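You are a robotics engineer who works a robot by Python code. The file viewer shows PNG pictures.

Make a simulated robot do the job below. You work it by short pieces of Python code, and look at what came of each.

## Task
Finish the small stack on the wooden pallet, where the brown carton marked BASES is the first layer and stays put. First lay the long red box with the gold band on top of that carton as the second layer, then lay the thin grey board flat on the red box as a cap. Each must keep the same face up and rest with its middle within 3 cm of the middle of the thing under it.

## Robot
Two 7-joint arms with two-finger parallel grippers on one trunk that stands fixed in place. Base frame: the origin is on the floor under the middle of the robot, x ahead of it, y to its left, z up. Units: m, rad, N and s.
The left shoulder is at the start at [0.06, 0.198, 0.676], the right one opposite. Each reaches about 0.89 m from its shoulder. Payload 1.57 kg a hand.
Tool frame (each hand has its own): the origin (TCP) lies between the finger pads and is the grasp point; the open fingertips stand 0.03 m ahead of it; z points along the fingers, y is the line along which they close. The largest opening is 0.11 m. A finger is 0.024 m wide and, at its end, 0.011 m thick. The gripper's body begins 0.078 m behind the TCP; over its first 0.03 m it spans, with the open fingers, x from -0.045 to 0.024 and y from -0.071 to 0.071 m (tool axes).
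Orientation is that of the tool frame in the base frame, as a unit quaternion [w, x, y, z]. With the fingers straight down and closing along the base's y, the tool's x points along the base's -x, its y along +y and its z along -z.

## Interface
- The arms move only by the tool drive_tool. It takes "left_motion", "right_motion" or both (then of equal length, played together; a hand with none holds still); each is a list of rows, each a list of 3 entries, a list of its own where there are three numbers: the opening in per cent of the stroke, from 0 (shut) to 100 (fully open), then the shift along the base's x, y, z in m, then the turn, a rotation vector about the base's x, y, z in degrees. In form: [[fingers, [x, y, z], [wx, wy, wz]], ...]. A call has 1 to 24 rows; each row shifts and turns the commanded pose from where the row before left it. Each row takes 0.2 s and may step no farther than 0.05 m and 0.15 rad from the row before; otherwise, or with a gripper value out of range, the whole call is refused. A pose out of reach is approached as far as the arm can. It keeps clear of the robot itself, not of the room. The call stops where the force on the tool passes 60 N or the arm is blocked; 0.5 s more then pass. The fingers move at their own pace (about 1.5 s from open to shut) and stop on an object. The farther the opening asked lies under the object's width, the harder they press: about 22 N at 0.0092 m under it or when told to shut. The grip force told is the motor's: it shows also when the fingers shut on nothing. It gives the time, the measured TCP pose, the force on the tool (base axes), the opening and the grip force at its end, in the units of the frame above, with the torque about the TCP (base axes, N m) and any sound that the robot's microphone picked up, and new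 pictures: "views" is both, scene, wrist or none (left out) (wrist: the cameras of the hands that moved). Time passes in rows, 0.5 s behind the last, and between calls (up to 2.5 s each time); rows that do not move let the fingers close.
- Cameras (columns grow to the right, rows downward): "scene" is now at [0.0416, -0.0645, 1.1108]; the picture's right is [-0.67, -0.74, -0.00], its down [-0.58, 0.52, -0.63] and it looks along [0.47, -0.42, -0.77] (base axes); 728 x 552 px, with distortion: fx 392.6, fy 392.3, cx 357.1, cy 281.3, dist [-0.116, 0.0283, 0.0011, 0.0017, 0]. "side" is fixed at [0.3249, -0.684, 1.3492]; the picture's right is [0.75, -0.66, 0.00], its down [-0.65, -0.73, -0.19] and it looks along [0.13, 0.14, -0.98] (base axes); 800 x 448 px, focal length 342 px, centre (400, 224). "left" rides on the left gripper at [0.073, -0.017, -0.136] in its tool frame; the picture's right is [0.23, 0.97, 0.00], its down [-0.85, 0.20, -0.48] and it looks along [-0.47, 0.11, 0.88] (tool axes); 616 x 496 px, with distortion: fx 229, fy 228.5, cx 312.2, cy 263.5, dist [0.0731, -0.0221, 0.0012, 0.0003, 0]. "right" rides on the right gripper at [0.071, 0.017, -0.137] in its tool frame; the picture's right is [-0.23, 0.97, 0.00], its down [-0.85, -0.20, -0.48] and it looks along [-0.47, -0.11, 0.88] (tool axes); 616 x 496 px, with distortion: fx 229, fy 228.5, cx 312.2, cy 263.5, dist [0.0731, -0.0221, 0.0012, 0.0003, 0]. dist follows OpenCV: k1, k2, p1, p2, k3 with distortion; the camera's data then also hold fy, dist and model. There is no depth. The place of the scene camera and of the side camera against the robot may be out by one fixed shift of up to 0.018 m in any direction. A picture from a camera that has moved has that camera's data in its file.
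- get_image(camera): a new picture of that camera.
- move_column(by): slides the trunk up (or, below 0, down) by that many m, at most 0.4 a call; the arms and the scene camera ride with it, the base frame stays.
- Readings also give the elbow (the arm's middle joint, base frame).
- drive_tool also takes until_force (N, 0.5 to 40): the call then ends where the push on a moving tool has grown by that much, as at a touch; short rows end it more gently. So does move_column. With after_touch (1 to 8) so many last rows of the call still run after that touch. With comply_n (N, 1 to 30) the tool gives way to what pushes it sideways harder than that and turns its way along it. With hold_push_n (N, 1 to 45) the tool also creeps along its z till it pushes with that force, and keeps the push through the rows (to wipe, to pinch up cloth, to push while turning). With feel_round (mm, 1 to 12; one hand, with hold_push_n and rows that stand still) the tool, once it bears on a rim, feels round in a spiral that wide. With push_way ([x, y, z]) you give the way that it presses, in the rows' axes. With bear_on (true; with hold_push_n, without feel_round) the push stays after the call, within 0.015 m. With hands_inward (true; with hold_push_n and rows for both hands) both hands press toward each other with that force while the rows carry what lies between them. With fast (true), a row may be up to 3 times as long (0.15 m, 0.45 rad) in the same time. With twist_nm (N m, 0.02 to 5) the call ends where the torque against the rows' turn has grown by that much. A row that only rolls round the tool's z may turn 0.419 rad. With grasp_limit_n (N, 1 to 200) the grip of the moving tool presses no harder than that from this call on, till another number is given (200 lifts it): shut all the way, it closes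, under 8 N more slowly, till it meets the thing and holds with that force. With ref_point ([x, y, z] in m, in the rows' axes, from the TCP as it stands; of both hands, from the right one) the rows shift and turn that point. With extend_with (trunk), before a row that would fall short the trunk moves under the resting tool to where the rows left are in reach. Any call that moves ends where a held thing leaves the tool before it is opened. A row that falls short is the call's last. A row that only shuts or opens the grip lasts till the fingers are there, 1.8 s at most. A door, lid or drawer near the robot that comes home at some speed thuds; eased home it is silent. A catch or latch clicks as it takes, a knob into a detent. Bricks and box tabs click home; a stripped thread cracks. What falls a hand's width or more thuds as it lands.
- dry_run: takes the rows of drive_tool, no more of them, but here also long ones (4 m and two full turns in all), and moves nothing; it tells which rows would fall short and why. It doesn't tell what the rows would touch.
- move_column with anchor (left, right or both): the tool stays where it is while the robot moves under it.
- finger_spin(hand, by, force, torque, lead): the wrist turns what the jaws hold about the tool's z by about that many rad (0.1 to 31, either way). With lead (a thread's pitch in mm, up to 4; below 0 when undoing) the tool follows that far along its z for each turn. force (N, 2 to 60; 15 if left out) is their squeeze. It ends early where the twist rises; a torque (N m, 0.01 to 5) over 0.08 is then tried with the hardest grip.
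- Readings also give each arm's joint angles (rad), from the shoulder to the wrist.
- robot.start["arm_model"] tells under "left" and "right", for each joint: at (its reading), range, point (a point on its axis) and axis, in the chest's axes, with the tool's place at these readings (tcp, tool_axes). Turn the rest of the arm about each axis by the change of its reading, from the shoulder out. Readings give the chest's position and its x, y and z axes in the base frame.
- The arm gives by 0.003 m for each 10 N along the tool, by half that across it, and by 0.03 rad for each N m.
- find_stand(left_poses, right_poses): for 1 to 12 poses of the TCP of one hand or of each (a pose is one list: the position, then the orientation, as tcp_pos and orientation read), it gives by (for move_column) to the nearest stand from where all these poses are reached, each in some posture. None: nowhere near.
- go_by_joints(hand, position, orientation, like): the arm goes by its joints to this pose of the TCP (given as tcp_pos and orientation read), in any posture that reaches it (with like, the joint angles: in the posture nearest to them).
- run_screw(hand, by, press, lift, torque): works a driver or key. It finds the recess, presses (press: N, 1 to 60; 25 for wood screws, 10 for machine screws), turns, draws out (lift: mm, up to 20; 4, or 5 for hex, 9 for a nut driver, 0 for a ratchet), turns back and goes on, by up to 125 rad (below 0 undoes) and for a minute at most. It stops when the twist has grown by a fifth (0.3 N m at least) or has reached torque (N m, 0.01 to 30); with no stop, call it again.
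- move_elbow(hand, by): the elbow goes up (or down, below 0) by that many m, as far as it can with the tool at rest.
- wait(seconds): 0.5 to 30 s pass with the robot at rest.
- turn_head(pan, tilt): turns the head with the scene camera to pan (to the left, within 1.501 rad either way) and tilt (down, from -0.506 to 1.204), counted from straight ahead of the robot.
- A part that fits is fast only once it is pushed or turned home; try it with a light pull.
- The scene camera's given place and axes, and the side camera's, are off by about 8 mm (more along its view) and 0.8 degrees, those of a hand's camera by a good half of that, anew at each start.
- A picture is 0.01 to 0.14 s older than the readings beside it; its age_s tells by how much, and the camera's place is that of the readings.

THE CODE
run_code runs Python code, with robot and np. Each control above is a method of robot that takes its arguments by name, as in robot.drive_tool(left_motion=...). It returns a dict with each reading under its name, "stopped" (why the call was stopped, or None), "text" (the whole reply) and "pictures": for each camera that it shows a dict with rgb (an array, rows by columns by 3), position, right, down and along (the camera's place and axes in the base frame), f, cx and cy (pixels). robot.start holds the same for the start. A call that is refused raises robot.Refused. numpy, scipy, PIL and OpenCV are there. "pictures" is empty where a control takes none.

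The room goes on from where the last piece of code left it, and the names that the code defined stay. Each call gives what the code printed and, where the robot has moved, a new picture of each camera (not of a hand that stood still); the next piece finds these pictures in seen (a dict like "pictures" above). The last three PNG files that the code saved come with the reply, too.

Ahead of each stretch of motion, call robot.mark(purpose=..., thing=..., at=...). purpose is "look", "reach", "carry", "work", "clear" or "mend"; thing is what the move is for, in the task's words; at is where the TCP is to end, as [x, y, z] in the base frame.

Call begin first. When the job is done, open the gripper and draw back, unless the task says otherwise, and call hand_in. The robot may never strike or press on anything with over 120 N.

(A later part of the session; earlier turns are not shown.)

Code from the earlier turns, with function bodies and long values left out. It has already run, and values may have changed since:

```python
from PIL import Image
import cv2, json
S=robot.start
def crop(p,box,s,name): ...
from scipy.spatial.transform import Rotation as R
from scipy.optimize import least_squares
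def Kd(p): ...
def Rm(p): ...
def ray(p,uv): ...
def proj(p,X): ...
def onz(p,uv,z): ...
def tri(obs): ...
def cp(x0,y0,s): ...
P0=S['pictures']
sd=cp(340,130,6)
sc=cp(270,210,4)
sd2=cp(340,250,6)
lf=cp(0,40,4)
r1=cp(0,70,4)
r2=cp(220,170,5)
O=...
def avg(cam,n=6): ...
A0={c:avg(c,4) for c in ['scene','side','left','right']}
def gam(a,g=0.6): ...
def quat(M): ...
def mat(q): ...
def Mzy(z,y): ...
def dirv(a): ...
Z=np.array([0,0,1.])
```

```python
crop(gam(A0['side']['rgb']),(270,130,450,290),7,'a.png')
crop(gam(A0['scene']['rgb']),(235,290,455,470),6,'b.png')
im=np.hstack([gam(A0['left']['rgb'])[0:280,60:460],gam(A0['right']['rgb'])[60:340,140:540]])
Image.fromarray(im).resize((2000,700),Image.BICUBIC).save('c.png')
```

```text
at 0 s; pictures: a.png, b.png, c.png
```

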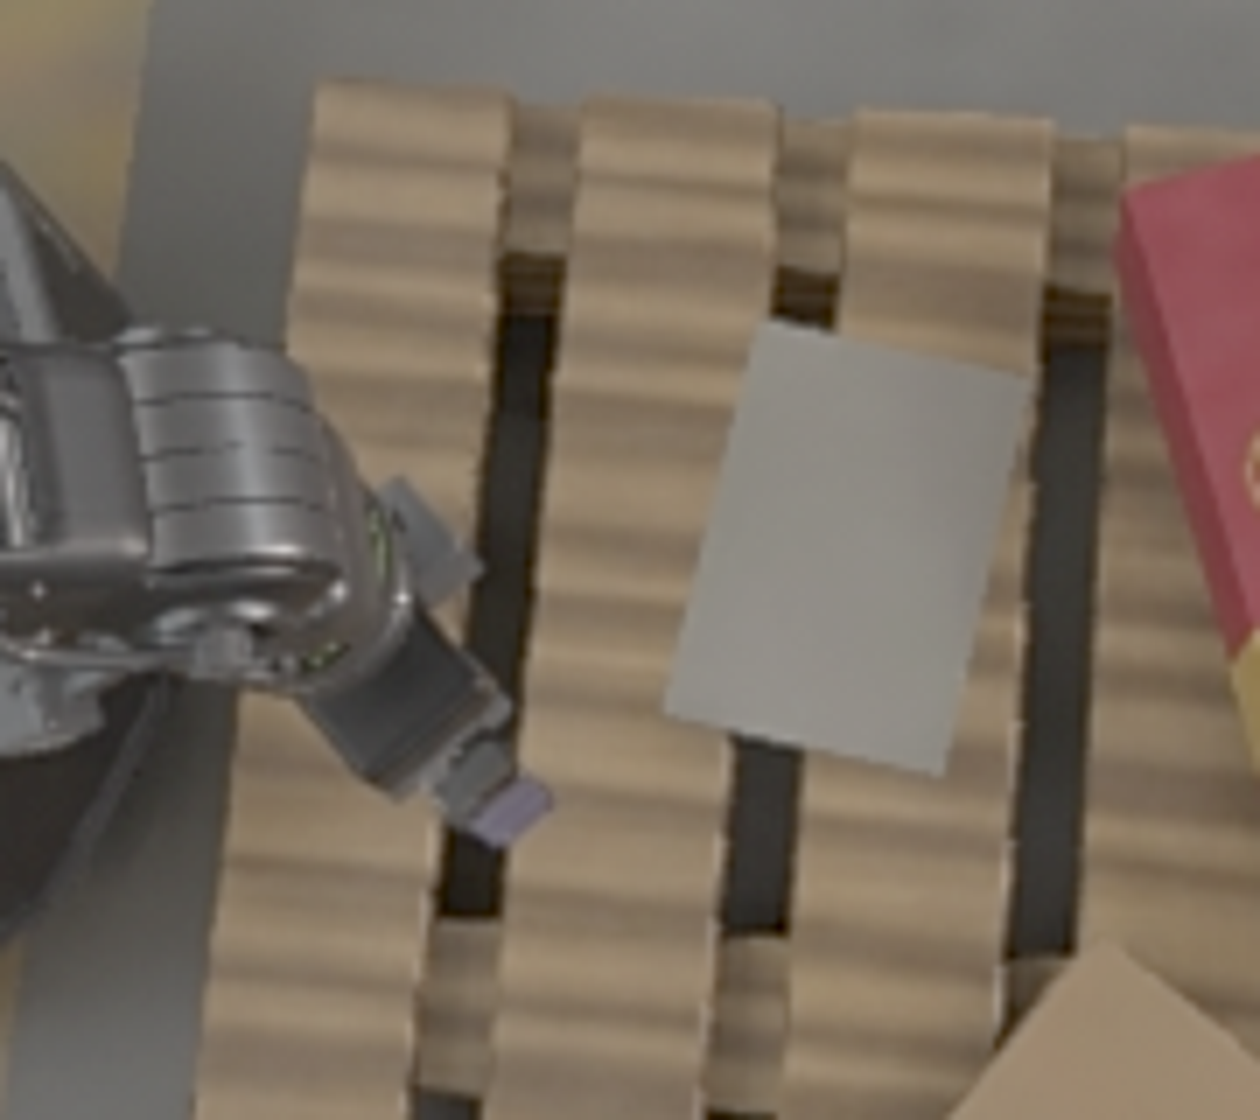

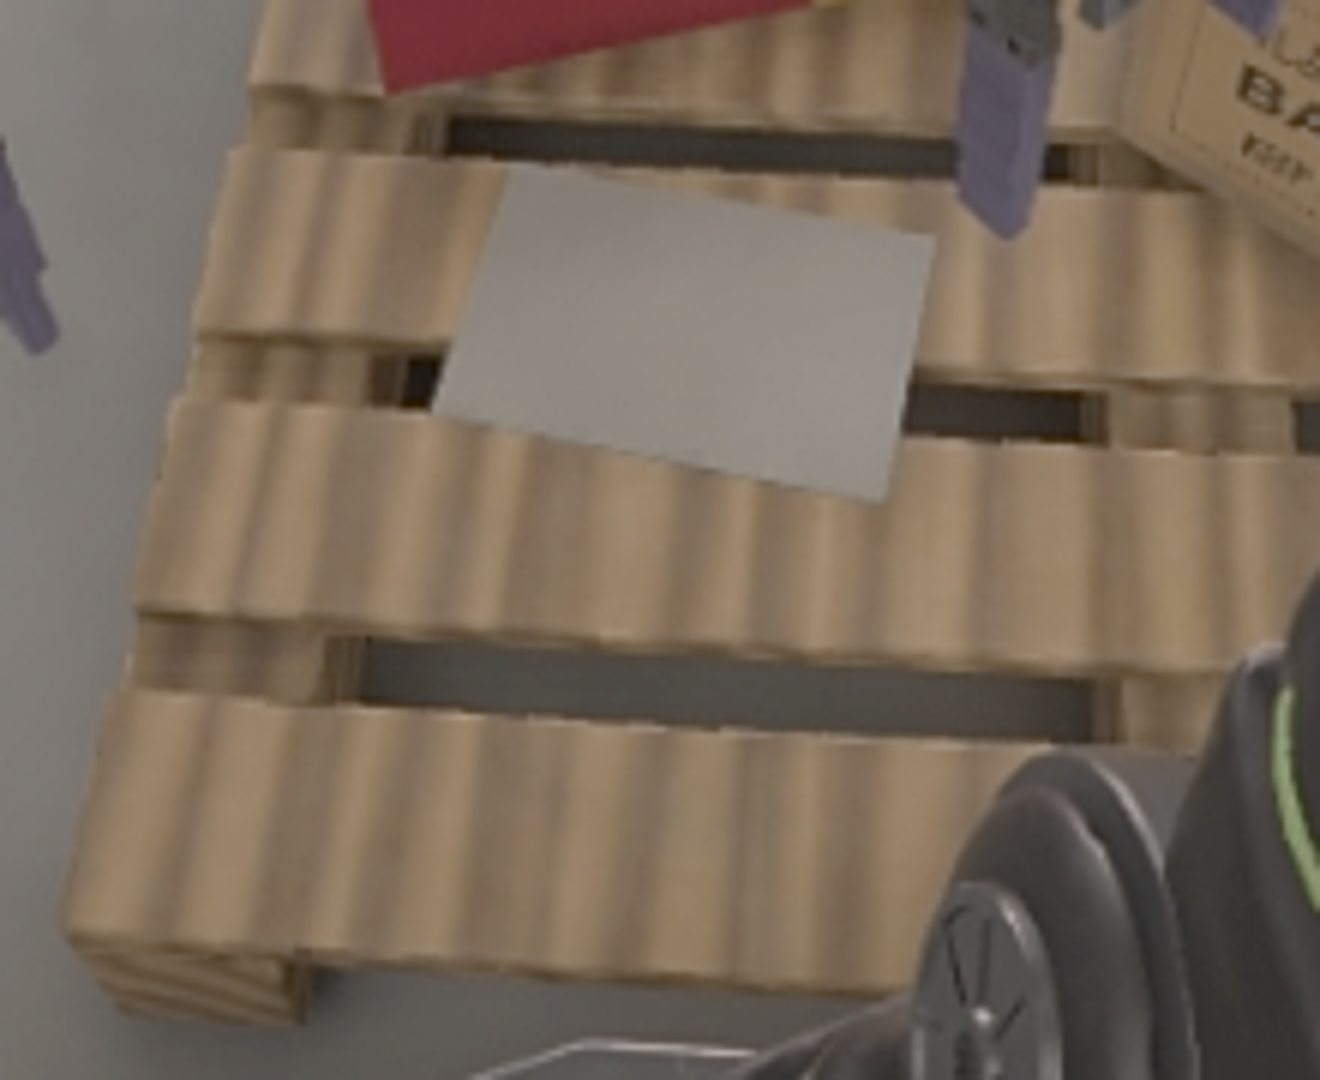

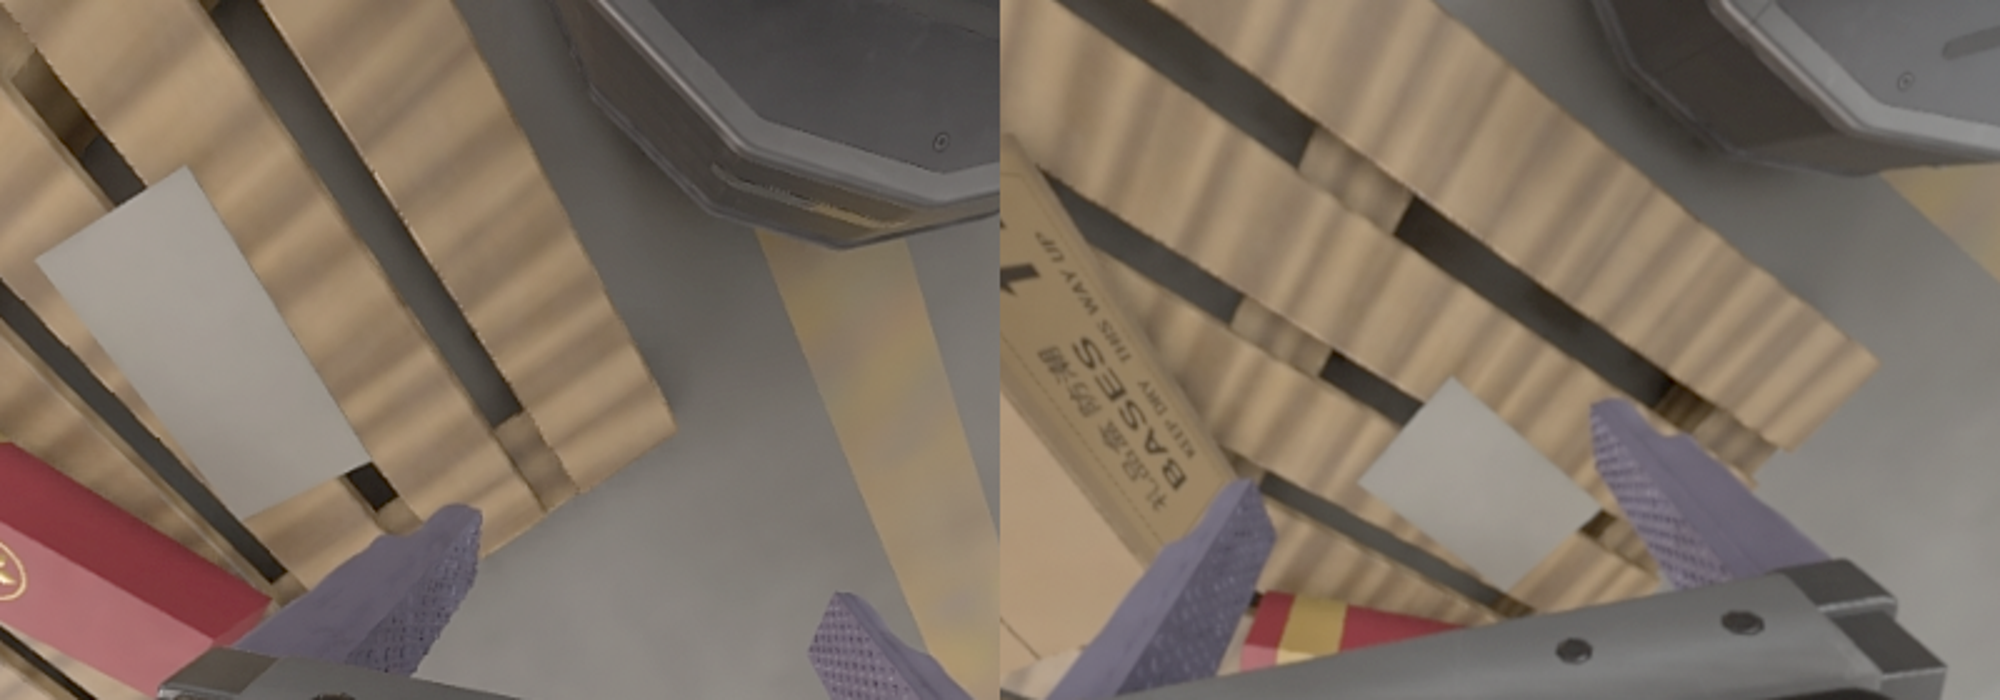

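```python
sd3=cp(270,130,7); sc3=cp(235,290,6); lf3=cp(60,0,2.5); r3=lambda X,Y:cp(140,60,2.5)(X-1000,Y)
O.update({
'p0':{'side':sd3(316,79),'scene':sc3(63,928),'left':lf3(677,432),'right':r3(1881,363)},
'p1':{'side':sd3(512,91),'scene':sc3(107,690),'left':lf3(579,493),'right':r3(1789,453)},
'p2':{'side':sd3(584,95),'scene':sc3(131,604),'left':lf3(547,512)},
'p3':{'side':sd3(781,101),'scene':sc3(176,396)},
'p4':{'side':sd3(855,107),'scene':sc3(194,330)},
'p5':{'side':sd3(1055,119),'scene':sc3(229,149)},
'e1':{'side':sd3(732,730),'scene':sc3(900,433),'left':lf(475,140),'right':r2(450,256)},
'e2':{'side':sd3(804,747),'scene':sc3(912,367),'left':lf(415,181),'right':r2(402,306)},
'c0':{'side':sd2(529,80)},'c2':{'side':sd2(467,977)},
})
def adj(p,x):
    q=dict(p); M=Rm(p); M2=M@R.from_rotvec(x[3:]).as_matrix()
    q['position']=np.array(p['position'])+M@x[:3]; q['right'],q['down'],q['along']=M2.T; return q
cams=['scene','side','left','right']; names=list(O)
X0={}
for k,o in O.items():
    X0[k]=tri([(P0[c],uv) for c,uv in o.items()])[0] if len(o)>1 else onz(P0['side'],o['side'],0.32)
lev={**{k:0 for k in ['p0','p1','p2','p3','p4','p5','e1','e2','r1b','g1b','b1','b2','b3','b4']},**{k:1 for k in ['r1t','r2t','r3t','r4t','emb','g1','g2']},**{k:2 for k in ['c0','c1','c2','c3']}}
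def res(x):
    C={c:adj(P0[c],x[6*i:6*i+6]) for i,c in enumerate(cams)}; zs=x[24:27]; X=x[27:].reshape(-1,3); r=[]
    for i,c in enumerate(cams):
        s=(0.010,0.012) if i<2 else (0.003,0.007)
        r+=list(x[6*i:6*i+3]/s[0])+list(x[6*i+3:6*i+6]/s[1])
    for k,p in zip(names,X):
        for c,uv in O[k].items(): r+=list((proj(C[c],p)[0]-uv)/0.5)
        r.append((p[2]-zs[lev[k]]-(0.002 if k[0]=='b' else 0))/0.001)
    return np.array(r)
x0=np.r_[np.zeros(24),0.115,0.2,0.32,np.concatenate([X0[k] for k in names])]
sol=least_squares(res,x0,loss='soft_l1'); x=sol.x
CAL={c:x[6*i:6*i+6] for i,c in enumerate(cams)}; print(CAL, x[24:27], np.sqrt(np.mean(sol.fun**2)))
X=dict(zip(names,x[27:].reshape(-1,3)))
for k in names: print(k,X[k])
def seg(a,b):
    d=X[b]-X[a]; print(a,b,round(np.linalg.norm(d),4),round(np.degrees(np.arctan2(d[1],d[0])),1))
for a,b in [('b4','b1'),('b3','b2'),('b4','b3'),('b1','b2'),('r4t','r1t'),('r3t','r2t'),('r1t','r2t'),('r4t','r3t'),('g1','g2'),('c1','c0'),('c2','c3'),('c0','c3'),('c1','c2'),('p0','p5'),('p0','p1'),('p1','p2'),('p3','p4'),('e1','e2'),('e1','p3')]: seg(a,b)
```

```text
{'scene': array([-0.004 ,  0.0032, -0.0123,  0.0122, -0.0039, -0.0022]), 'side': array([ 0.0066,  0.0004,  0.0039,  0.0003, -0.0034, -0.0047]), 'left': array([-0.0074,  0.0013,  0.0017, -0.0204, -0.0028, -0.0089]), 'right': array([ 0.0015, -0.0032, -0.0026,  0.0071,  0.0127,  0.0046])} [0.1158 0.2119 0.3151] 0.6346880333167783
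b1 [ 0.5481 -0.3116  0.1177]
b2 [ 0.6364 -0.43    0.1176]
b3 [ 0.4582 -0.5612  0.1175]
b4 [ 0.3689 -0.4402  0.1183]
r1t [ 0.7133 -0.4083  0.2121]
r2t [ 0.7982 -0.4511  0.212 ]
r3t [ 0.6508 -0.7457  0.2118]
r4t [ 0.5654 -0.7033  0.212 ]
r1b [ 0.7147 -0.4094  0.1159]
emb [ 0.6823 -0.5772  0.2123]
g1 [ 0.6079 -0.6167  0.2116]
g2 [ 0.6934 -0.6606  0.2117]
g1b [ 0.6102 -0.6203  0.1162]
c1 [ 0.1081 -0.7325  0.3152]
c3 [ 0.4819 -0.9133  0.315 ]
p0 [ 0.455  -0.0434  0.1157]
p1 [ 0.5307 -0.1192  0.1156]
p2 [ 0.5581 -0.1472  0.1158]
p3 [ 0.6375 -0.2232  0.1159]
p4 [ 0.6643 -0.2514  0.1156]
p5 [ 0.7435 -0.3272  0.1155]
e1 [ 0.39   -0.4715  0.1161]
e2 [ 0.4126 -0.5016  0.1155]
c0 [ 0.4449 -0.6795  0.3151]
c2 [ 0.1461 -0.9673  0.3151]
b4 b1 0.2205 35.7
b3 b2 0.2213 36.3
b4 b3 0.1503 -53.6
b1 b2 0.1478 -53.3
r4t r1t 0.33 63.4
r3t r2t 0.3295 63.4
r1t r2t 0.0951 -26.8
r4t r3t 0.0954 -26.4
g1 g2 0.0961 -27.2
c1 c0 0.3409 8.9
c2 c3 0.3401 9.1
c0 c3 0.2367 -81.0
c1 c2 0.2379 -80.8
p0 p5 0.4047 -44.5
p0 p1 0.1072 -45.1
p1 p2 0.0391 -45.5
p3 p4 0.0389 -46.4
e1 e2 0.0377 -53.2
e1 p3 0.3506 45.1
at 0 s; pictures: none, as the robot has not moved
```

```python
AM=robot.start['arm_model']['right']
at=np.array(AM['at']);rng=np.array(AM['range']);pts=np.array(AM['point']);axs=np.array(AM['axis']);axs/=np.linalg.norm(axs,axis=1)[:,None]
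CH=np.array(S['chest axes']).T
def fk(q,cz):
    M=np.eye(3);t=np.zeros(3);J=[];A=[]
    for i in range(7):
        J.append(M@pts[i]+t);A.append(M@axs[i])
        Ri=R.from_rotvec(axs[i]*(q[i]-at[i])).as_matrix()
        t=t+M@(pts[i]-Ri@pts[i]);M=M@Ri
    c=np.array([0.001,-0.0015,cz])
    return CH@(M@np.array(AM['tcp'])+t)+c, CH@M@np.array(AM['tool_axes']).T, np.array(J)@CH.T+c
def ik(p,M,cz,q0,w=0.002,mar=0.03):
    def f(q):
        a,b,_=fk(q,cz); return np.r_[a-p,0.3*R.from_matrix(b@M.T).as_rotvec(),w*(q-q0)]
    s=least_squares(f,np.clip(q0,rng[:,0]+mar+1e-3,rng[:,1]-mar-1e-3),bounds=(rng[:,0]+mar,rng[:,1]-mar))
    return s.x,np.linalg.norm(s.fun[:6])
q0=np.array(S['right_joint angles']); print(fk(q0,0.6763)[0])
sind=lambda a:np.sin(np.radians(a)); cosd=lambda a:np.cos(np.radians(a))
CZ=0.553
def show(n,p,M,q,cz=CZ,fs=True):
    q,e=ik(np.array(p),M,cz,q); J=fk(q,cz)[2]
    print(n,'err %.4f'%e,'q',q.round(2),'elbow',J[3].round(3),'wrist',J[5].round(3),robot.find_stand(right_poses=[list(map(float,p))+quat(M)])['text'] if fs else '')
    return q
BC=np.array([0.682,-0.577,0.212])
def hook(c,ang,phi,a=0.06,dep=0.025):
    n=dirv(ang-90);ax=dirv(ang);z=n*sind(phi)-Z*cosd(phi);M=Mzy(z,ax)
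    e=c+0.0475*n-a*ax
    return e-0.012*M[:,0]+(dep-0.03)*z,M
for phi in (40,45,50): qh=show(f'hook{phi}',*hook(BC,63.4,phi),q0)
piv=BC+0.17*dirv(63.4)
for ang in (37.4,35,33.4):
  c=piv-0.17*dirv(ang)
  for psi in (15,25,35):
    for sg in (-1,):
        M=Mzy(dirv(ang)*sind(psi)-Z*cosd(psi),sg*dirv(ang-90))
        qg=show(f'grasp {ang} {psi} {sg}',np.r_[c[:2],0.18],M,qh)
CC=np.mean([X['c%d'%i] for i in range(4)],0);print(CC)
for ang in (9,0,-10,-20):
    M=Mzy(dirv(ang)*sind(25)-Z*cosd(25),-dirv(ang-90))
    show(f'place {ang}',np.r_[CC[:2],0.38],M,qg)
```

```text
[ 0.295  -0.451   0.5333]
hook40 err 0.0025 q [ 0.7   1.45  0.07  0.25 -0.18  0.54 -0.27] elbow [ 0.3   -0.385  0.489] wrist [ 0.561 -0.583  0.41 ] by: None
hook45 err 0.0002 q [ 0.72  1.3   0.07  0.58 -0.15  0.29 -0.28] elbow [ 0.293 -0.403  0.53 ] wrist [ 0.548 -0.577  0.396] by: None
hook50 err 0.0001 q [ 0.76  1.25  0.12  0.73 -0.16  0.11 -0.33] elbow [ 0.284 -0.413  0.542] wrist [ 0.535 -0.57   0.381] by: None
grasp 37.4 15 -1 err 0.0003 q [ 0.69  1.39  0.2   0.36 -0.23  1.12 -1.3 ] elbow [ 0.303 -0.386  0.506] wrist [ 0.573 -0.566  0.415] by: None
grasp 37.4 25 -1 err 0.0001 q [ 0.81  1.32  0.35  0.54 -0.18  1.   -1.41] elbow [ 0.28  -0.416  0.521] wrist [ 0.541 -0.591  0.4  ] by: None
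grasp 37.4 35 -1 err 0.0001 q [ 0.92  1.34  0.49  0.58 -0.11  0.97 -1.56] elbow [ 0.259 -0.433  0.51 ] wrist [ 0.512 -0.613  0.379] by: None
grasp 35 15 -1 err 0.0001 q [ 0.71  1.29  0.22  0.58 -0.27  1.   -1.22] elbow [ 0.296 -0.4    0.536] wrist [ 0.567 -0.559  0.415] by: None
grasp 35 25 -1 err 0.0000 q [ 0.85  1.25  0.38  0.71 -0.22  0.9  -1.34] elbow [ 0.27  -0.427  0.541] wrist [ 0.535 -0.581  0.4  ] by: None
grasp 35 35 -1 err 0.0000 q [ 0.97  1.27  0.53  0.75 -0.16  0.86 -1.5 ] elbow [ 0.246 -0.446  0.528] wrist [ 0.505 -0.602  0.379] by: None
grasp 33.4 15 -1 err 0.0001 q [ 0.72  1.24  0.23  0.67 -0.28  0.95 -1.17] elbow [ 0.293 -0.404  0.549] wrist [ 0.564 -0.553  0.415] by: None
grasp 33.4 25 -1 err 0.0000 q [ 0.86  1.21  0.38  0.79 -0.24  0.84 -1.3 ] elbow [ 0.266 -0.432  0.551] wrist [ 0.53  -0.575  0.4  ] by: None
grasp 33.4 35 -1 err 0.0000 q [ 1.    1.24  0.55  0.84 -0.18  0.8  -1.46] elbow [ 0.239 -0.452  0.537] wrist [ 0.5   -0.595  0.379] by: None
[ 0.2953 -0.8231  0.3151]
place 9 err 0.0095 q [ 1.45  0.95  0.42  0.43 -0.01  1.38 -1.49] elbow [ 0.108 -0.501  0.606] wrist [ 0.192 -0.827  0.599] by: None
place 0 err 0.0000 q [ 1.49  0.91  0.51  0.53 -0.09  1.3  -1.33] elbow [ 0.1   -0.5    0.618] wrist [ 0.193 -0.823  0.6  ] by: None
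place -10 err 0.0000 q [ 1.52  0.78  0.45  0.78 -0.02  1.11 -1.17] elbow [ 0.087 -0.491  0.656] wrist [ 0.194 -0.805  0.6  ] by: None
place -20 err 0.0000 q [ 1.51  0.69  0.38  0.93  0.02  0.96 -1.02] elbow [ 0.087 -0.481  0.681] wrist [ 0.199 -0.788  0.6  ] by: 0.0
at 0 s; pictures: scene, side
```

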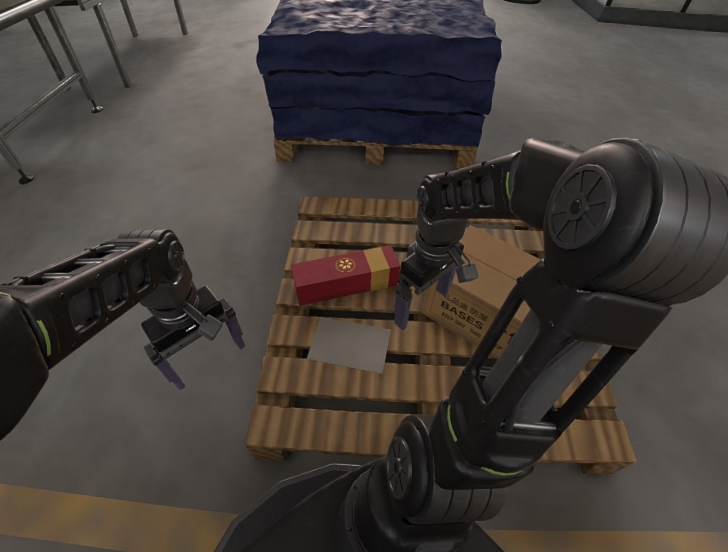

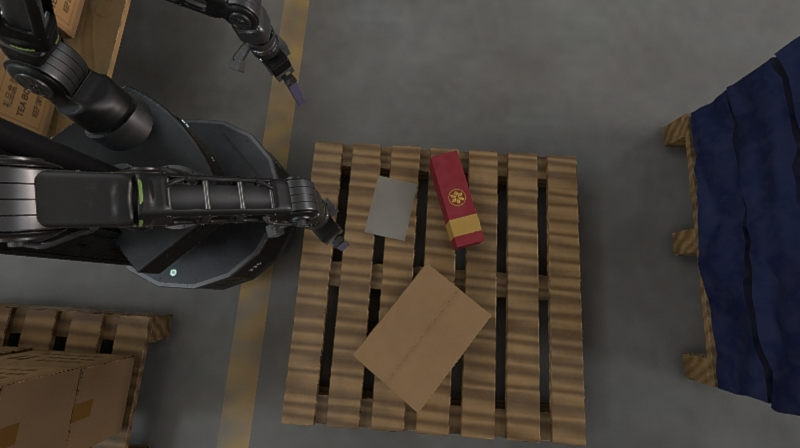

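```python
E=np.array([0.401,-0.4865,0.116])
def bpose(head,th,sg):
    z=dirv(head)*cosd(th)-Z*sind(th); up=dirv(head)*sind(th)+Z*cosd(th)
    return Mzy(z,sg*up),z,up
for sg in (1,-1):
  for head in (45,37):
    for th in (20,30,40):
        M,z,up=bpose(head,th,sg)
        p=E+0.05*up
        qb=show(f'board sg{sg} h{head} th{th} x={M[:,0].round(1)}',p,M,q0)
  for head in (0,-20,-40,-60):
    M,z,up=bpose(head,0,sg)
    for cz in (0.553,0.676):
        show(f'  cap sg{sg} h{head} cz{cz}',np.r_[CC[:2],0.413]-0.11*z,M,qb,cz)
```

```text
board sg1 h45 th20 x=[-0.7  0.7  0. ] err 0.0001 q [ 1.47  1.23  0.42  1.23  0.58  1.17 -0.97] elbow [ 0.106 -0.504  0.52 ] wrist [ 0.252 -0.636  0.246] by: -0.1
board sg1 h45 th30 x=[-0.7  0.7  0. ] err 0.0000 q [ 1.43  1.1   0.4   1.38  0.55  0.97 -0.93] elbow [ 0.115 -0.504  0.558] wrist [ 0.27  -0.618  0.281] by: -0.1
board sg1 h45 th40 x=[-0.7  0.7  0. ] err 0.0000 q [ 1.38  1.01  0.39  1.5   0.48  0.78 -0.84] elbow [ 0.128 -0.5    0.589] wrist [ 0.292 -0.595  0.311] by: -0.1
board sg1 h37 th20 x=[-0.6  0.8  0. ] err 0.0000 q [ 1.54  1.19  0.46  1.37  0.68  1.03 -1.04] elbow [ 0.085 -0.507  0.53 ] wrist [ 0.232 -0.614  0.246] by: -0.1
board sg1 h37 th30 x=[-0.6  0.8  0. ] err 0.0000 q [ 1.51  1.08  0.46  1.5   0.64  0.83 -0.97] elbow [ 0.094 -0.507  0.564] wrist [ 0.253 -0.598  0.281] by: -0.1
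board sg1 h37 th40 x=[-0.6  0.8  0. ] err 0.0000 q [ 1.46  1.    0.47  1.6   0.54  0.64 -0.84] elbow [ 0.106 -0.503  0.59 ] wrist [ 0.278 -0.579  0.311] by: -0.1
  cap sg1 h0 cz0.553 err 0.0163 q [ 2.11  1.45  1.62  0.68  0.02  1.38 -0.23] elbow [-0.066 -0.476  0.492] wrist [-0.053 -0.804  0.417] by: None
  cap sg1 h0 cz0.676 err 0.0388 q [ 2.02  1.61  1.54  0.54  0.01  1.38 -0.4 ] elbow [-0.042 -0.469  0.563] wrist [-0.048 -0.779  0.432] by: None
  cap sg1 h-20 cz0.553 err 0.0000 q [ 2.22  0.87  0.72  1.44  1.34  1.19 -0.94] elbow [-0.074 -0.463  0.647] wrist [-0.036 -0.702  0.413] by: -0.1
  cap sg1 h-20 cz0.676 err 0.0000 q [ 2.19  1.28  0.84  1.17  1.05  1.11 -0.96] elbow [-0.092 -0.468  0.648] wrist [-0.036 -0.702  0.413] by: -0.1
  cap sg1 h-40 cz0.553 err 0.0001 q [ 2.16  0.62  0.61  1.94  2.    1.18 -1.44] elbow [-0.037 -0.449  0.71 ] wrist [ 0.025 -0.596  0.413] by: 0.0
  cap sg1 h-40 cz0.676 err 0.0001 q [ 2.22  1.11  0.74  1.71  1.78  1.05 -1.61] elbow [-0.094 -0.467  0.7  ] wrist [ 0.025 -0.596  0.413] by: 0.0
  cap sg1 h-60 cz0.553 err 0.0001 q [ 1.8   0.5   0.43  2.21  2.7   1.37 -1.74] elbow [ 0.036 -0.451  0.733] wrist [ 0.119 -0.517  0.413] by: 0.0
  cap sg1 h-60 cz0.676 err 0.0001 q [ 1.96  1.01  0.6   1.97  2.47  1.38 -2.  ] elbow [-0.026 -0.494  0.716] wrist [ 0.119 -0.517  0.413] by: 0.0
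board sg-1 h45 th20 x=[ 0.7 -0.7  0. ] err 0.0001 q [ 1.14  1.18 -0.13  1.23 -2.06 -1.38 -1.18] elbow [ 0.182 -0.484  0.539] wrist [ 0.252 -0.636  0.246] by: -0.1
board sg-1 h45 th30 x=[ 0.7 -0.7  0. ] err 0.0001 q [ 1.    1.07 -0.24  1.38 -2.01 -1.23 -1.2 ] elbow [ 0.208 -0.471  0.578] wrist [ 0.27  -0.618  0.281] by: -0.1
board sg-1 h45 th40 x=[ 0.7 -0.7 -0. ] err 0.0001 q [ 0.91  0.98 -0.27  1.5  -2.03 -1.04 -1.16] elbow [ 0.222 -0.458  0.61 ] wrist [ 0.292 -0.595  0.311] by: -0.1
board sg-1 h37 th20 x=[ 0.6 -0.8 -0. ] err 0.0001 q [ 1.12  1.13 -0.17  1.37 -1.9  -1.33 -1.26] elbow [ 0.182 -0.484  0.553] wrist [ 0.232 -0.614  0.246] by: -0.1
board sg-1 h37 th30 x=[ 0.6 -0.8  0. ] err 0.0001 q [ 1.05  1.03 -0.18  1.5  -1.92 -1.13 -1.24] elbow [ 0.195 -0.476  0.59 ] wrist [ 0.253 -0.598  0.281] by: -0.1
board sg-1 h37 th40 x=[ 0.6 -0.8  0. ] err 0.0001 q [ 0.95  0.94 -0.21  1.6  -1.93 -0.94 -1.19] elbow [ 0.21  -0.462  0.619] wrist [ 0.278 -0.579  0.311] by: -0.1
  cap sg-1 h0 cz0.553 err 0.0178 q [ 2.11  1.35  1.35  0.7  -2.83 -1.38 -0.32] elbow [-0.066 -0.48   0.514] wrist [-0.053 -0.802  0.418] by: None
  cap sg-1 h0 cz0.676 err 0.0397 q [ 2.02  1.53  1.26  0.56 -2.83 -1.38 -0.48] elbow [-0.042 -0.475  0.578] wrist [-0.048 -0.778  0.432] by: None
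  cap sg-1 h-20 cz0.553 err 0.0000 q [ 1.97  0.76  0.31  1.44 -1.56 -1.38 -0.97] elbow [-0.021 -0.477  0.663] wrist [-0.036 -0.702  0.413] by: -0.1
  cap sg-1 h-20 cz0.676 err 0.0000 q [ 1.91  1.11  0.29  1.17 -1.6  -1.38 -1.04] elbow [-0.027 -0.497  0.68 ] wrist [-0.036 -0.702  0.413] by: -0.1
  cap sg-1 h-40 cz0.553 err 0.0000 q [ 1.73  0.54  0.09  1.94 -0.99 -1.38 -1.32] elbow [ 0.034 -0.459  0.721] wrist [ 0.025 -0.596  0.413] by: 0.0
  cap sg-1 h-40 cz0.676 err 0.0000 q [ 1.81  0.92  0.21  1.71 -1.06 -1.38 -1.48] elbow [ 0.003 -0.498  0.735] wrist [ 0.025 -0.596  0.413] by: 0.0
  cap sg-1 h-60 cz0.553 err 0.0001 q [ 1.71  0.48  0.34  2.21 -0.43 -1.38 -1.7 ] elbow [ 0.047 -0.45   0.735] wrist [ 0.119 -0.518  0.413] by: 0.0
  cap sg-1 h-60 cz0.676 err 0.0001 q [ 1.95  1.    0.58  1.97 -0.66 -1.38 -1.99] elbow [-0.023 -0.495  0.718] wrist [ 0.119 -0.518  0.413] by: 0.0
at 0 s; pictures: scene, side
```

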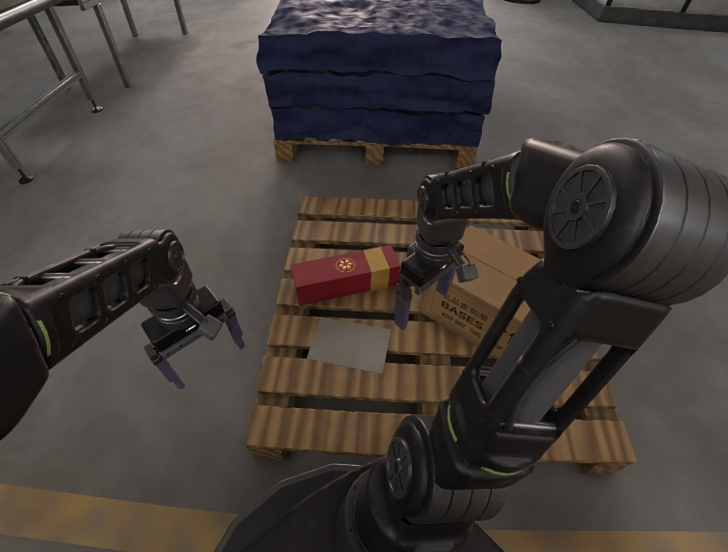

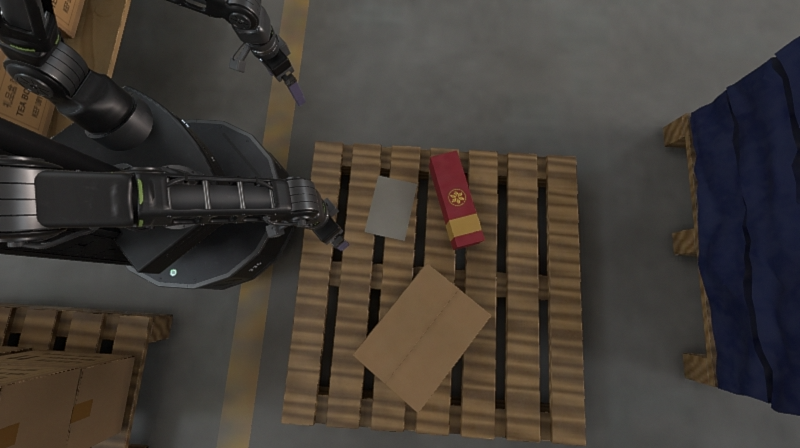

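```python
def rows_from(p,M,wps):
    rows=[]
    for g,p2,M2 in wps:
        rows.append([float(g),(np.array(p2)-p).tolist(),np.degrees(R.from_matrix(M2@M.T).as_rotvec()).tolist()]);p=np.array(p2);M=M2
    return rows
p_s=np.array(S['right_tcp_pos']);M_s=mat(S['right_orientation'])
up=0.123*Z
for phi in (45,50,55,60):
    p,M=hook(BC,63.4,phi)
    r=robot.dry_run(right_motion=rows_from(p_s,M_s,[(100,p+up,M)]));print('hook',phi,r['text'])
for ang in (37.4,35):
    c=piv-0.17*dirv(ang)
    for psi in (20,30):
        M=Mzy(dirv(ang)*sind(psi)-Z*cosd(psi),-dirv(ang-90))
        r=robot.dry_run(right_motion=rows_from(p_s,M_s,[(100,np.r_[c[:2],0.18]+up,M)]));print('grasp',ang,psi,r['text'])
print(r.keys())
```

```text
hook 45 every row is in reach
hook 50 every row is in reach
hook 55 every row is in reach
hook 60 every row is in reach
grasp 37.4 20 every row is in reach
grasp 37.4 30 every row is in reach
grasp 35 20 every row is in reach
grasp 35 30 every row is in reach
dict_keys(['stopped', 'text', 'every row is in reach', 'pictures'])
at 0 s; pictures: scene, side
```

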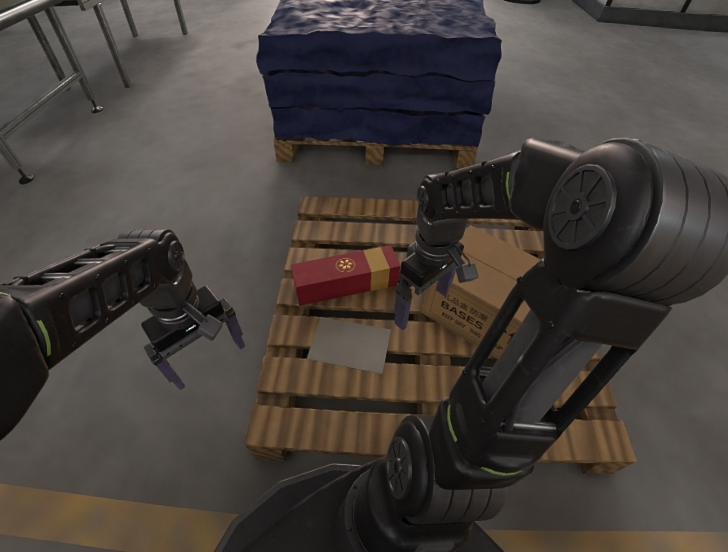

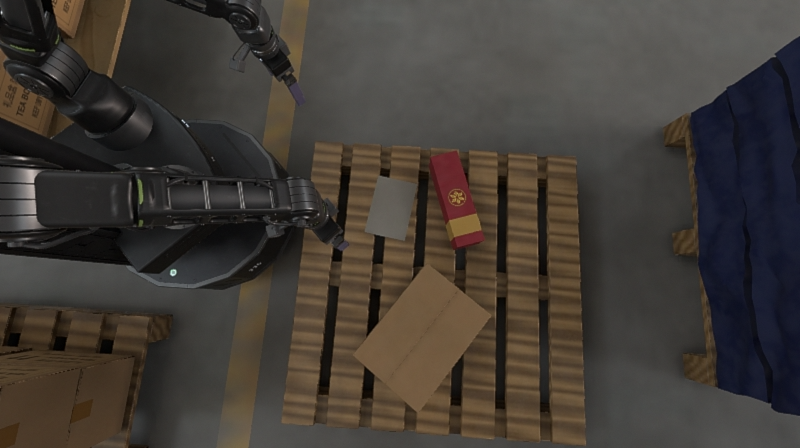

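```python
robot.mark(purpose="reach",thing="long red box",at=[0.296,-0.451,0.409])
r=robot.move_column(by=-0.122);print(r['text'])
LAST=r
A1={c:avg(c,3) for c in ['scene','left','right']}
```

```text
time: 2.0
left_tcp_pos: [0.4557, -0.0748, 0.42]
left_orientation: [-0.001, 0.0, 1.0, 0.001]
left_ft_force: [0.0, -0.4, 0.0]
left_moment: [0.02, 0.0, 0.03]
left_grip_width: 0.1099
left_gripper_force: 0.0
left_joint angles: [-0.803, 0.707, -0.215, 1.632, -0.168, 1.03, 0.726]
left_elbow: [0.223, 0.1235, 0.8063]
right_tcp_pos: [0.2953, -0.4513, 0.411]
right_orientation: [-0.001, -0.001, 1.0, 0.001]
right_ft_force: [-0.7, 0.2, -0.4]
right_moment: [-0.03, 0.02, -0.02]
right_grip_width: 0.1101
right_gripper_force: 0.0
right_joint angles: [0.649, -0.119, -0.059, 2.192, -0.358, 0.869, -0.504]
right_elbow: [0.0569, -0.3054, 0.8456]
trunk travel left (down, up): [-0.002, 0.588]
chest position: [0.0008, -0.0011, 0.5537]
chest axes: [[1.0, 0.0, -0.0011], [0.0, 1.0, 0.0012], [0.0011, -0.0012, 1.0]]
head pan, tilt: [-0.731, 0.883]
at 2 s; pictures: scene, right, left, side
```

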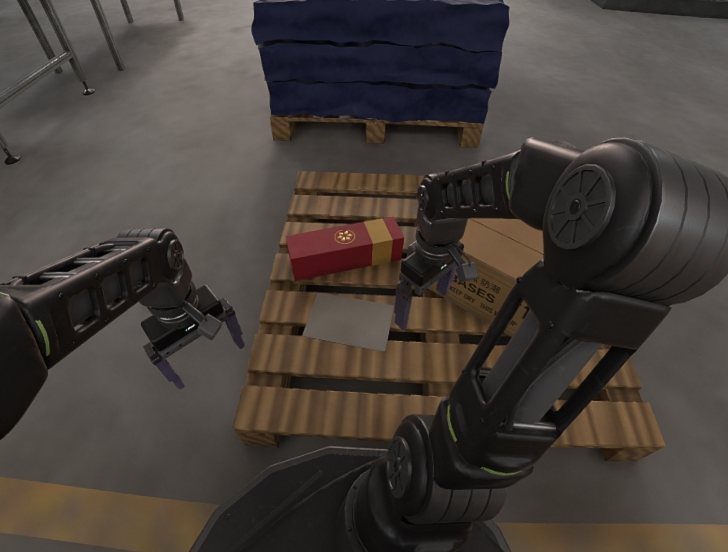

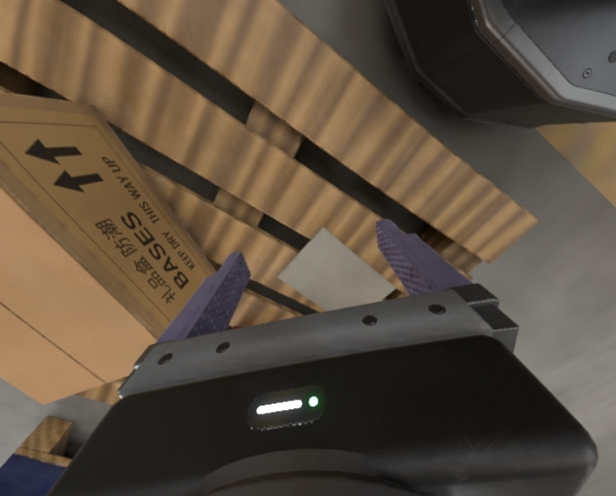

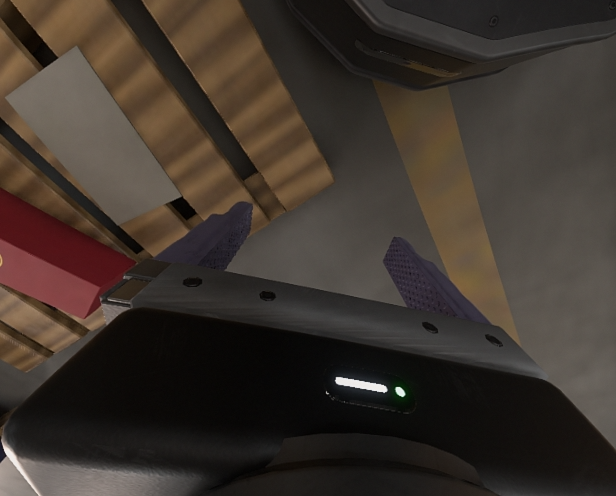

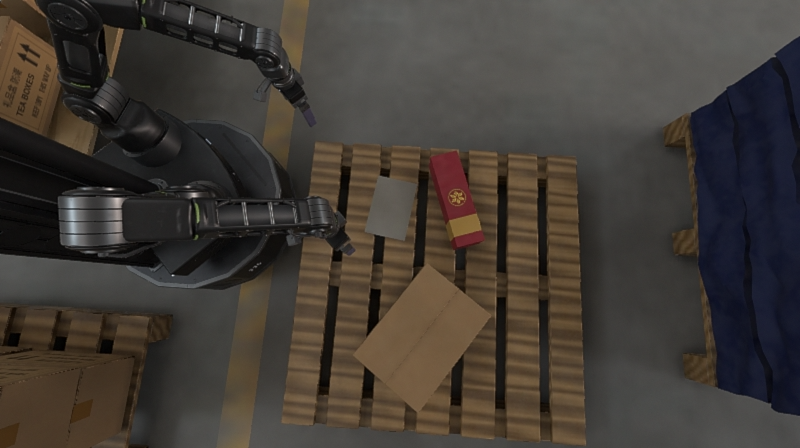

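```python
from scipy.interpolate import PchipInterpolator, CubicSpline
from scipy.spatial.transform import Slerp
def hand_pts(w=0.11):
    P=[]
    for s in (1,-1):
        for z in np.linspace(-0.078,0.03,12):
            t=0.011 if z>0.01 else 0.016
            for xx in (-0.012,0.012):
                for yy in (w/2,w/2+t): P.append((xx,s*yy,z,0,'finger'))
    for xx in np.linspace(-0.045,0.024,4):
        for yy in np.linspace(-0.071,0.071,8):
            for z in (-0.078,-0.108,-0.125): P.append((xx,yy,z,0,'body'))
    P+=[(-0.045,0,-0.15,0.035,'motor'),(0.08,0.02,-0.15,0.03,'cam')]
    P+=[(0,0,z,0.04,'neck') for z in (-0.15,-0.18,-0.21)]+[(0,0,-0.243,0.048,'wrist')]
    return np.array([p[:3] for p in P]),np.array([p[3] for p in P]),np.array([p[4] for p in P])
def sdbox(Pw,c,ang,h):
    Q=(Pw-c)@np.array([dirv(ang),dirv(ang+90),Z]).T; d=np.abs(Q)-h
    return np.linalg.norm(np.maximum(d,0),axis=1)+np.minimum(d.max(1),0)
OBS={'carton':(np.r_[CC[:2],0.216],9,np.array([0.17,0.119,0.1])),'box':(BC-0.048*Z,63.4,np.array([0.165,0.0475,0.048])),'pallet':(np.array([0.45,-0.73,0.058]),45,np.array([0.5,0.5,0.058]))}
def clear(wps,obs=None):
    out={}
    for i,(g,p,M) in enumerate(wps):
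        H,rad,nm=hand_pts(0.0011*g);Pw=H@M.T+p
        for k,o in (obs or OBS).items():
            d=sdbox(Pw,*o)-rad
            for n in set(nm):
                m=d[nm==n].min()
                if m<out.get((k,n),(9,))[0]: out[(k,n)]=(round(float(m),3),i)
    return {f'{k[0]}/{k[1]}':v for k,v in out.items() if v[0]<0.06}
def path(keys,n=None,vs=0.035,ws=0.11,ease=True):
    g=np.array([k[0] for k in keys],float);P=np.array([k[1] for k in keys]);Rs=R.from_matrix([k[2] for k in keys])
    d=[max(np.linalg.norm(P[i+1]-P[i])/vs,(Rs[i+1]*Rs[i].inv()).magnitude()/ws,1e-3) for i in range(len(keys)-1)]
    s=np.r_[0,np.cumsum(d)]
    n=n or int(np.ceil(s[-1]))+2
    v=np.ones(n)
    if ease and n>=5: v[[0,-1]]=0.35; v[[1,-2]]=0.75
    t=np.minimum(np.cumsum(v)/v.sum()*s[-1],s[-1])
    Pi=PchipInterpolator(s,P)(t); rv=PchipInterpolator(s,(Rs*Rs[0].inv()).as_rotvec())(t)
    return [(float(np.interp(a,s,g)),Pi[i],(R.from_rotvec(rv[i])*Rs[0]).as_matrix()) for i,a in enumerate(t)]
def cur(): return np.array(LAST['right_tcp_pos']),mat(LAST['right_orientation'])
def brief(r):
    print('stopped:',r['stopped']);print('\n'.join(l for l in r['text'].split('\n') if not l.startswith(('left_','chest axes','head'))))
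def dry(wps):
    return robot.dry_run(right_motion=rows_from(*cur(),wps))['text']
def go(wps,start=None,**k):
    global LAST
    LAST=robot.drive_tool(right_motion=rows_from(*(start or cur()),wps),**k);brief(LAST)
    p,M=cur();print('off by',p-wps[-1][1],np.degrees(R.from_matrix(M@wps[-1][2].T).as_rotvec()).round(2));return LAST
PHI=47
ph,Mh=hook(BC,63.4,PHI)
n0=dirv(63.4-90)
p,M=cur()
pre=ph-0.02*n0+0.05*Z
Mmid=Slerp([0,1],R.from_matrix([M,Mh]))(0.55).as_matrix()
W=path([(100,p,M),(100,np.array([0.52,-0.53,0.36]),Mmid),(100,pre,Mh)])
print(ph,len(W),clear(W),dry(W))
arc=[(100,*hook(piv-0.17*dirv(a),a,PHI)) for a in np.linspace(63.4,35,8)]
print(clear(arc)); print(dry([W[-1],(100,ph+0.008*n0,Mh)]+arc))
```

```text
[ 0.7017 -0.6539  0.2242] 16 {'box/finger': (0.033, 15)} every row is in reach
{'box/cam': (0.056, 0), 'box/finger': (-0.017, 7), 'box/body': (0.048, 2)}
every row is in reach
at 2 s; pictures: scene, side
```

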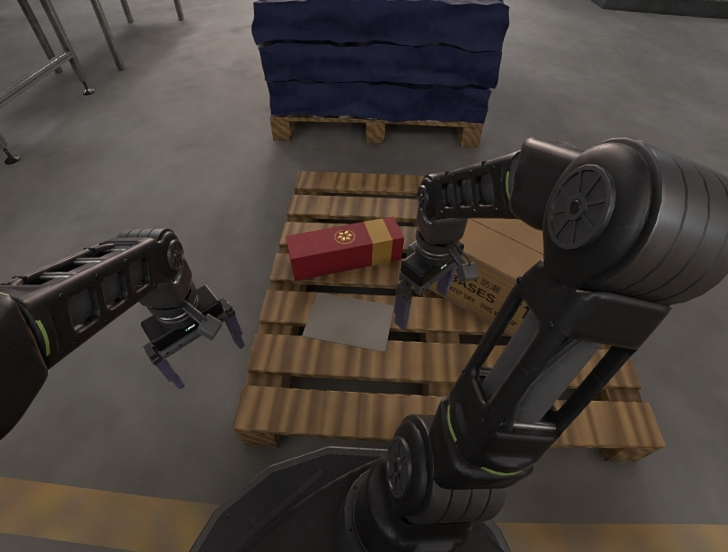

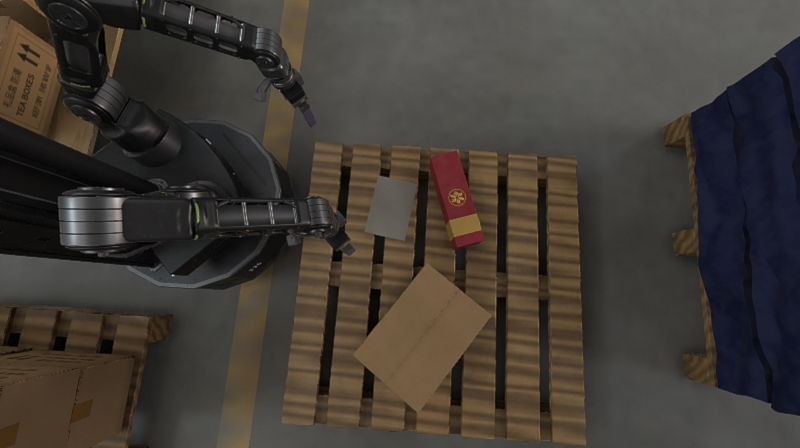

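```python
robot.mark(purpose="reach",thing="long red box",at=ph.tolist())
r=go(W)
A2={c:avg(c,3) for c in ['scene','right','side']}
def cal(p,c): return adj(p,CAL[c])
def overlay(p,c,polys,box=None,s=3,name='a.png',g=0.7):
    q=cal(p,c);h,w=p['rgb'].shape[:2];box=box or (0,0,w,h)
    im=np.array(Image.fromarray(gam(p['rgb'],g)).crop(box).resize(((box[2]-box[0])*s,(box[3]-box[1])*s),Image.BICUBIC))
    for pl in polys:
        pl=np.array(pl);pp=np.vstack([np.linspace(pl[i],pl[i+1],25) for i in range(len(pl)-1)])
        cc=(pp-q['position'])@Rm(q);ok=(cc[:,2]>0.01)&(np.linalg.norm(cc[:,:2],axis=1)<1.8*cc[:,2])
        uv=(proj(q,pp)+0.5-box[:2])*s
        for i in range(len(uv)-1):
            if ok[i] and ok[i+1]: cv2.line(im,tuple(uv[i].astype(int).tolist()),tuple(uv[i+1].astype(int).tolist()),(0,255,0),1)
    Image.fromarray(im).save(name)
def rect(c,ang,a,b): return [c+i*a*dirv(ang)+j*b*dirv(ang+90) for i,j in [(1,1),(1,-1),(-1,-1),(-1,1),(1,1)]]
def fing():
    p,M=cur();w=LAST['right_grip_width']/2
    return [[p+M@np.array(v) for v in [(0.012,s*w,-0.05),(0.012,s*w,0.03),(-0.012,s*w,0.03),(-0.012,s*w,-0.05)]] for s in (1,-1)]
BRD=[X[k] for k in ('b1','b2','b3','b4','b1')]
PL=[rect(BC,63.4,0.165,0.0475),BRD,rect(CC,9,0.17,0.119)]+fing()
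overlay(A2['right'],'right',PL,s=2,name='a.png')
overlay(A2['scene'],'scene',PL,(270,170,490,360),5,'b.png')
overlay(A2['side'],'side',PL,(350,130,530,290),6,'c.png')
```

```text
stopped: None
time: 5.7
right_tcp_pos: [0.6832, -0.6454, 0.272]
right_orientation: [0.389, 0.213, 0.892, -0.091]
right_ft_force: [0.1, 0.1, 0.3]
right_moment: [0.05, -0.02, 0.0]
right_grip_width: 0.1101
right_gripper_force: 0.0
right_joint angles: [0.714, 1.028, 0.047, 0.983, -0.194, 0.117, -0.206]
right_elbow: [0.273, -0.4161, 0.6109]
right joints allow a turn about the tool's z of: [4.189, -3.491]
trunk travel left (down, up): [-0.002, 0.588]
chest position: [0.0017, -0.0011, 0.5538]
off by [-0.0006 -0.0004 -0.0022] [ 0.14 -0.16 -0.18]
at 6 s; pictures: scene, right, side, a.png, b.png, c.png
```

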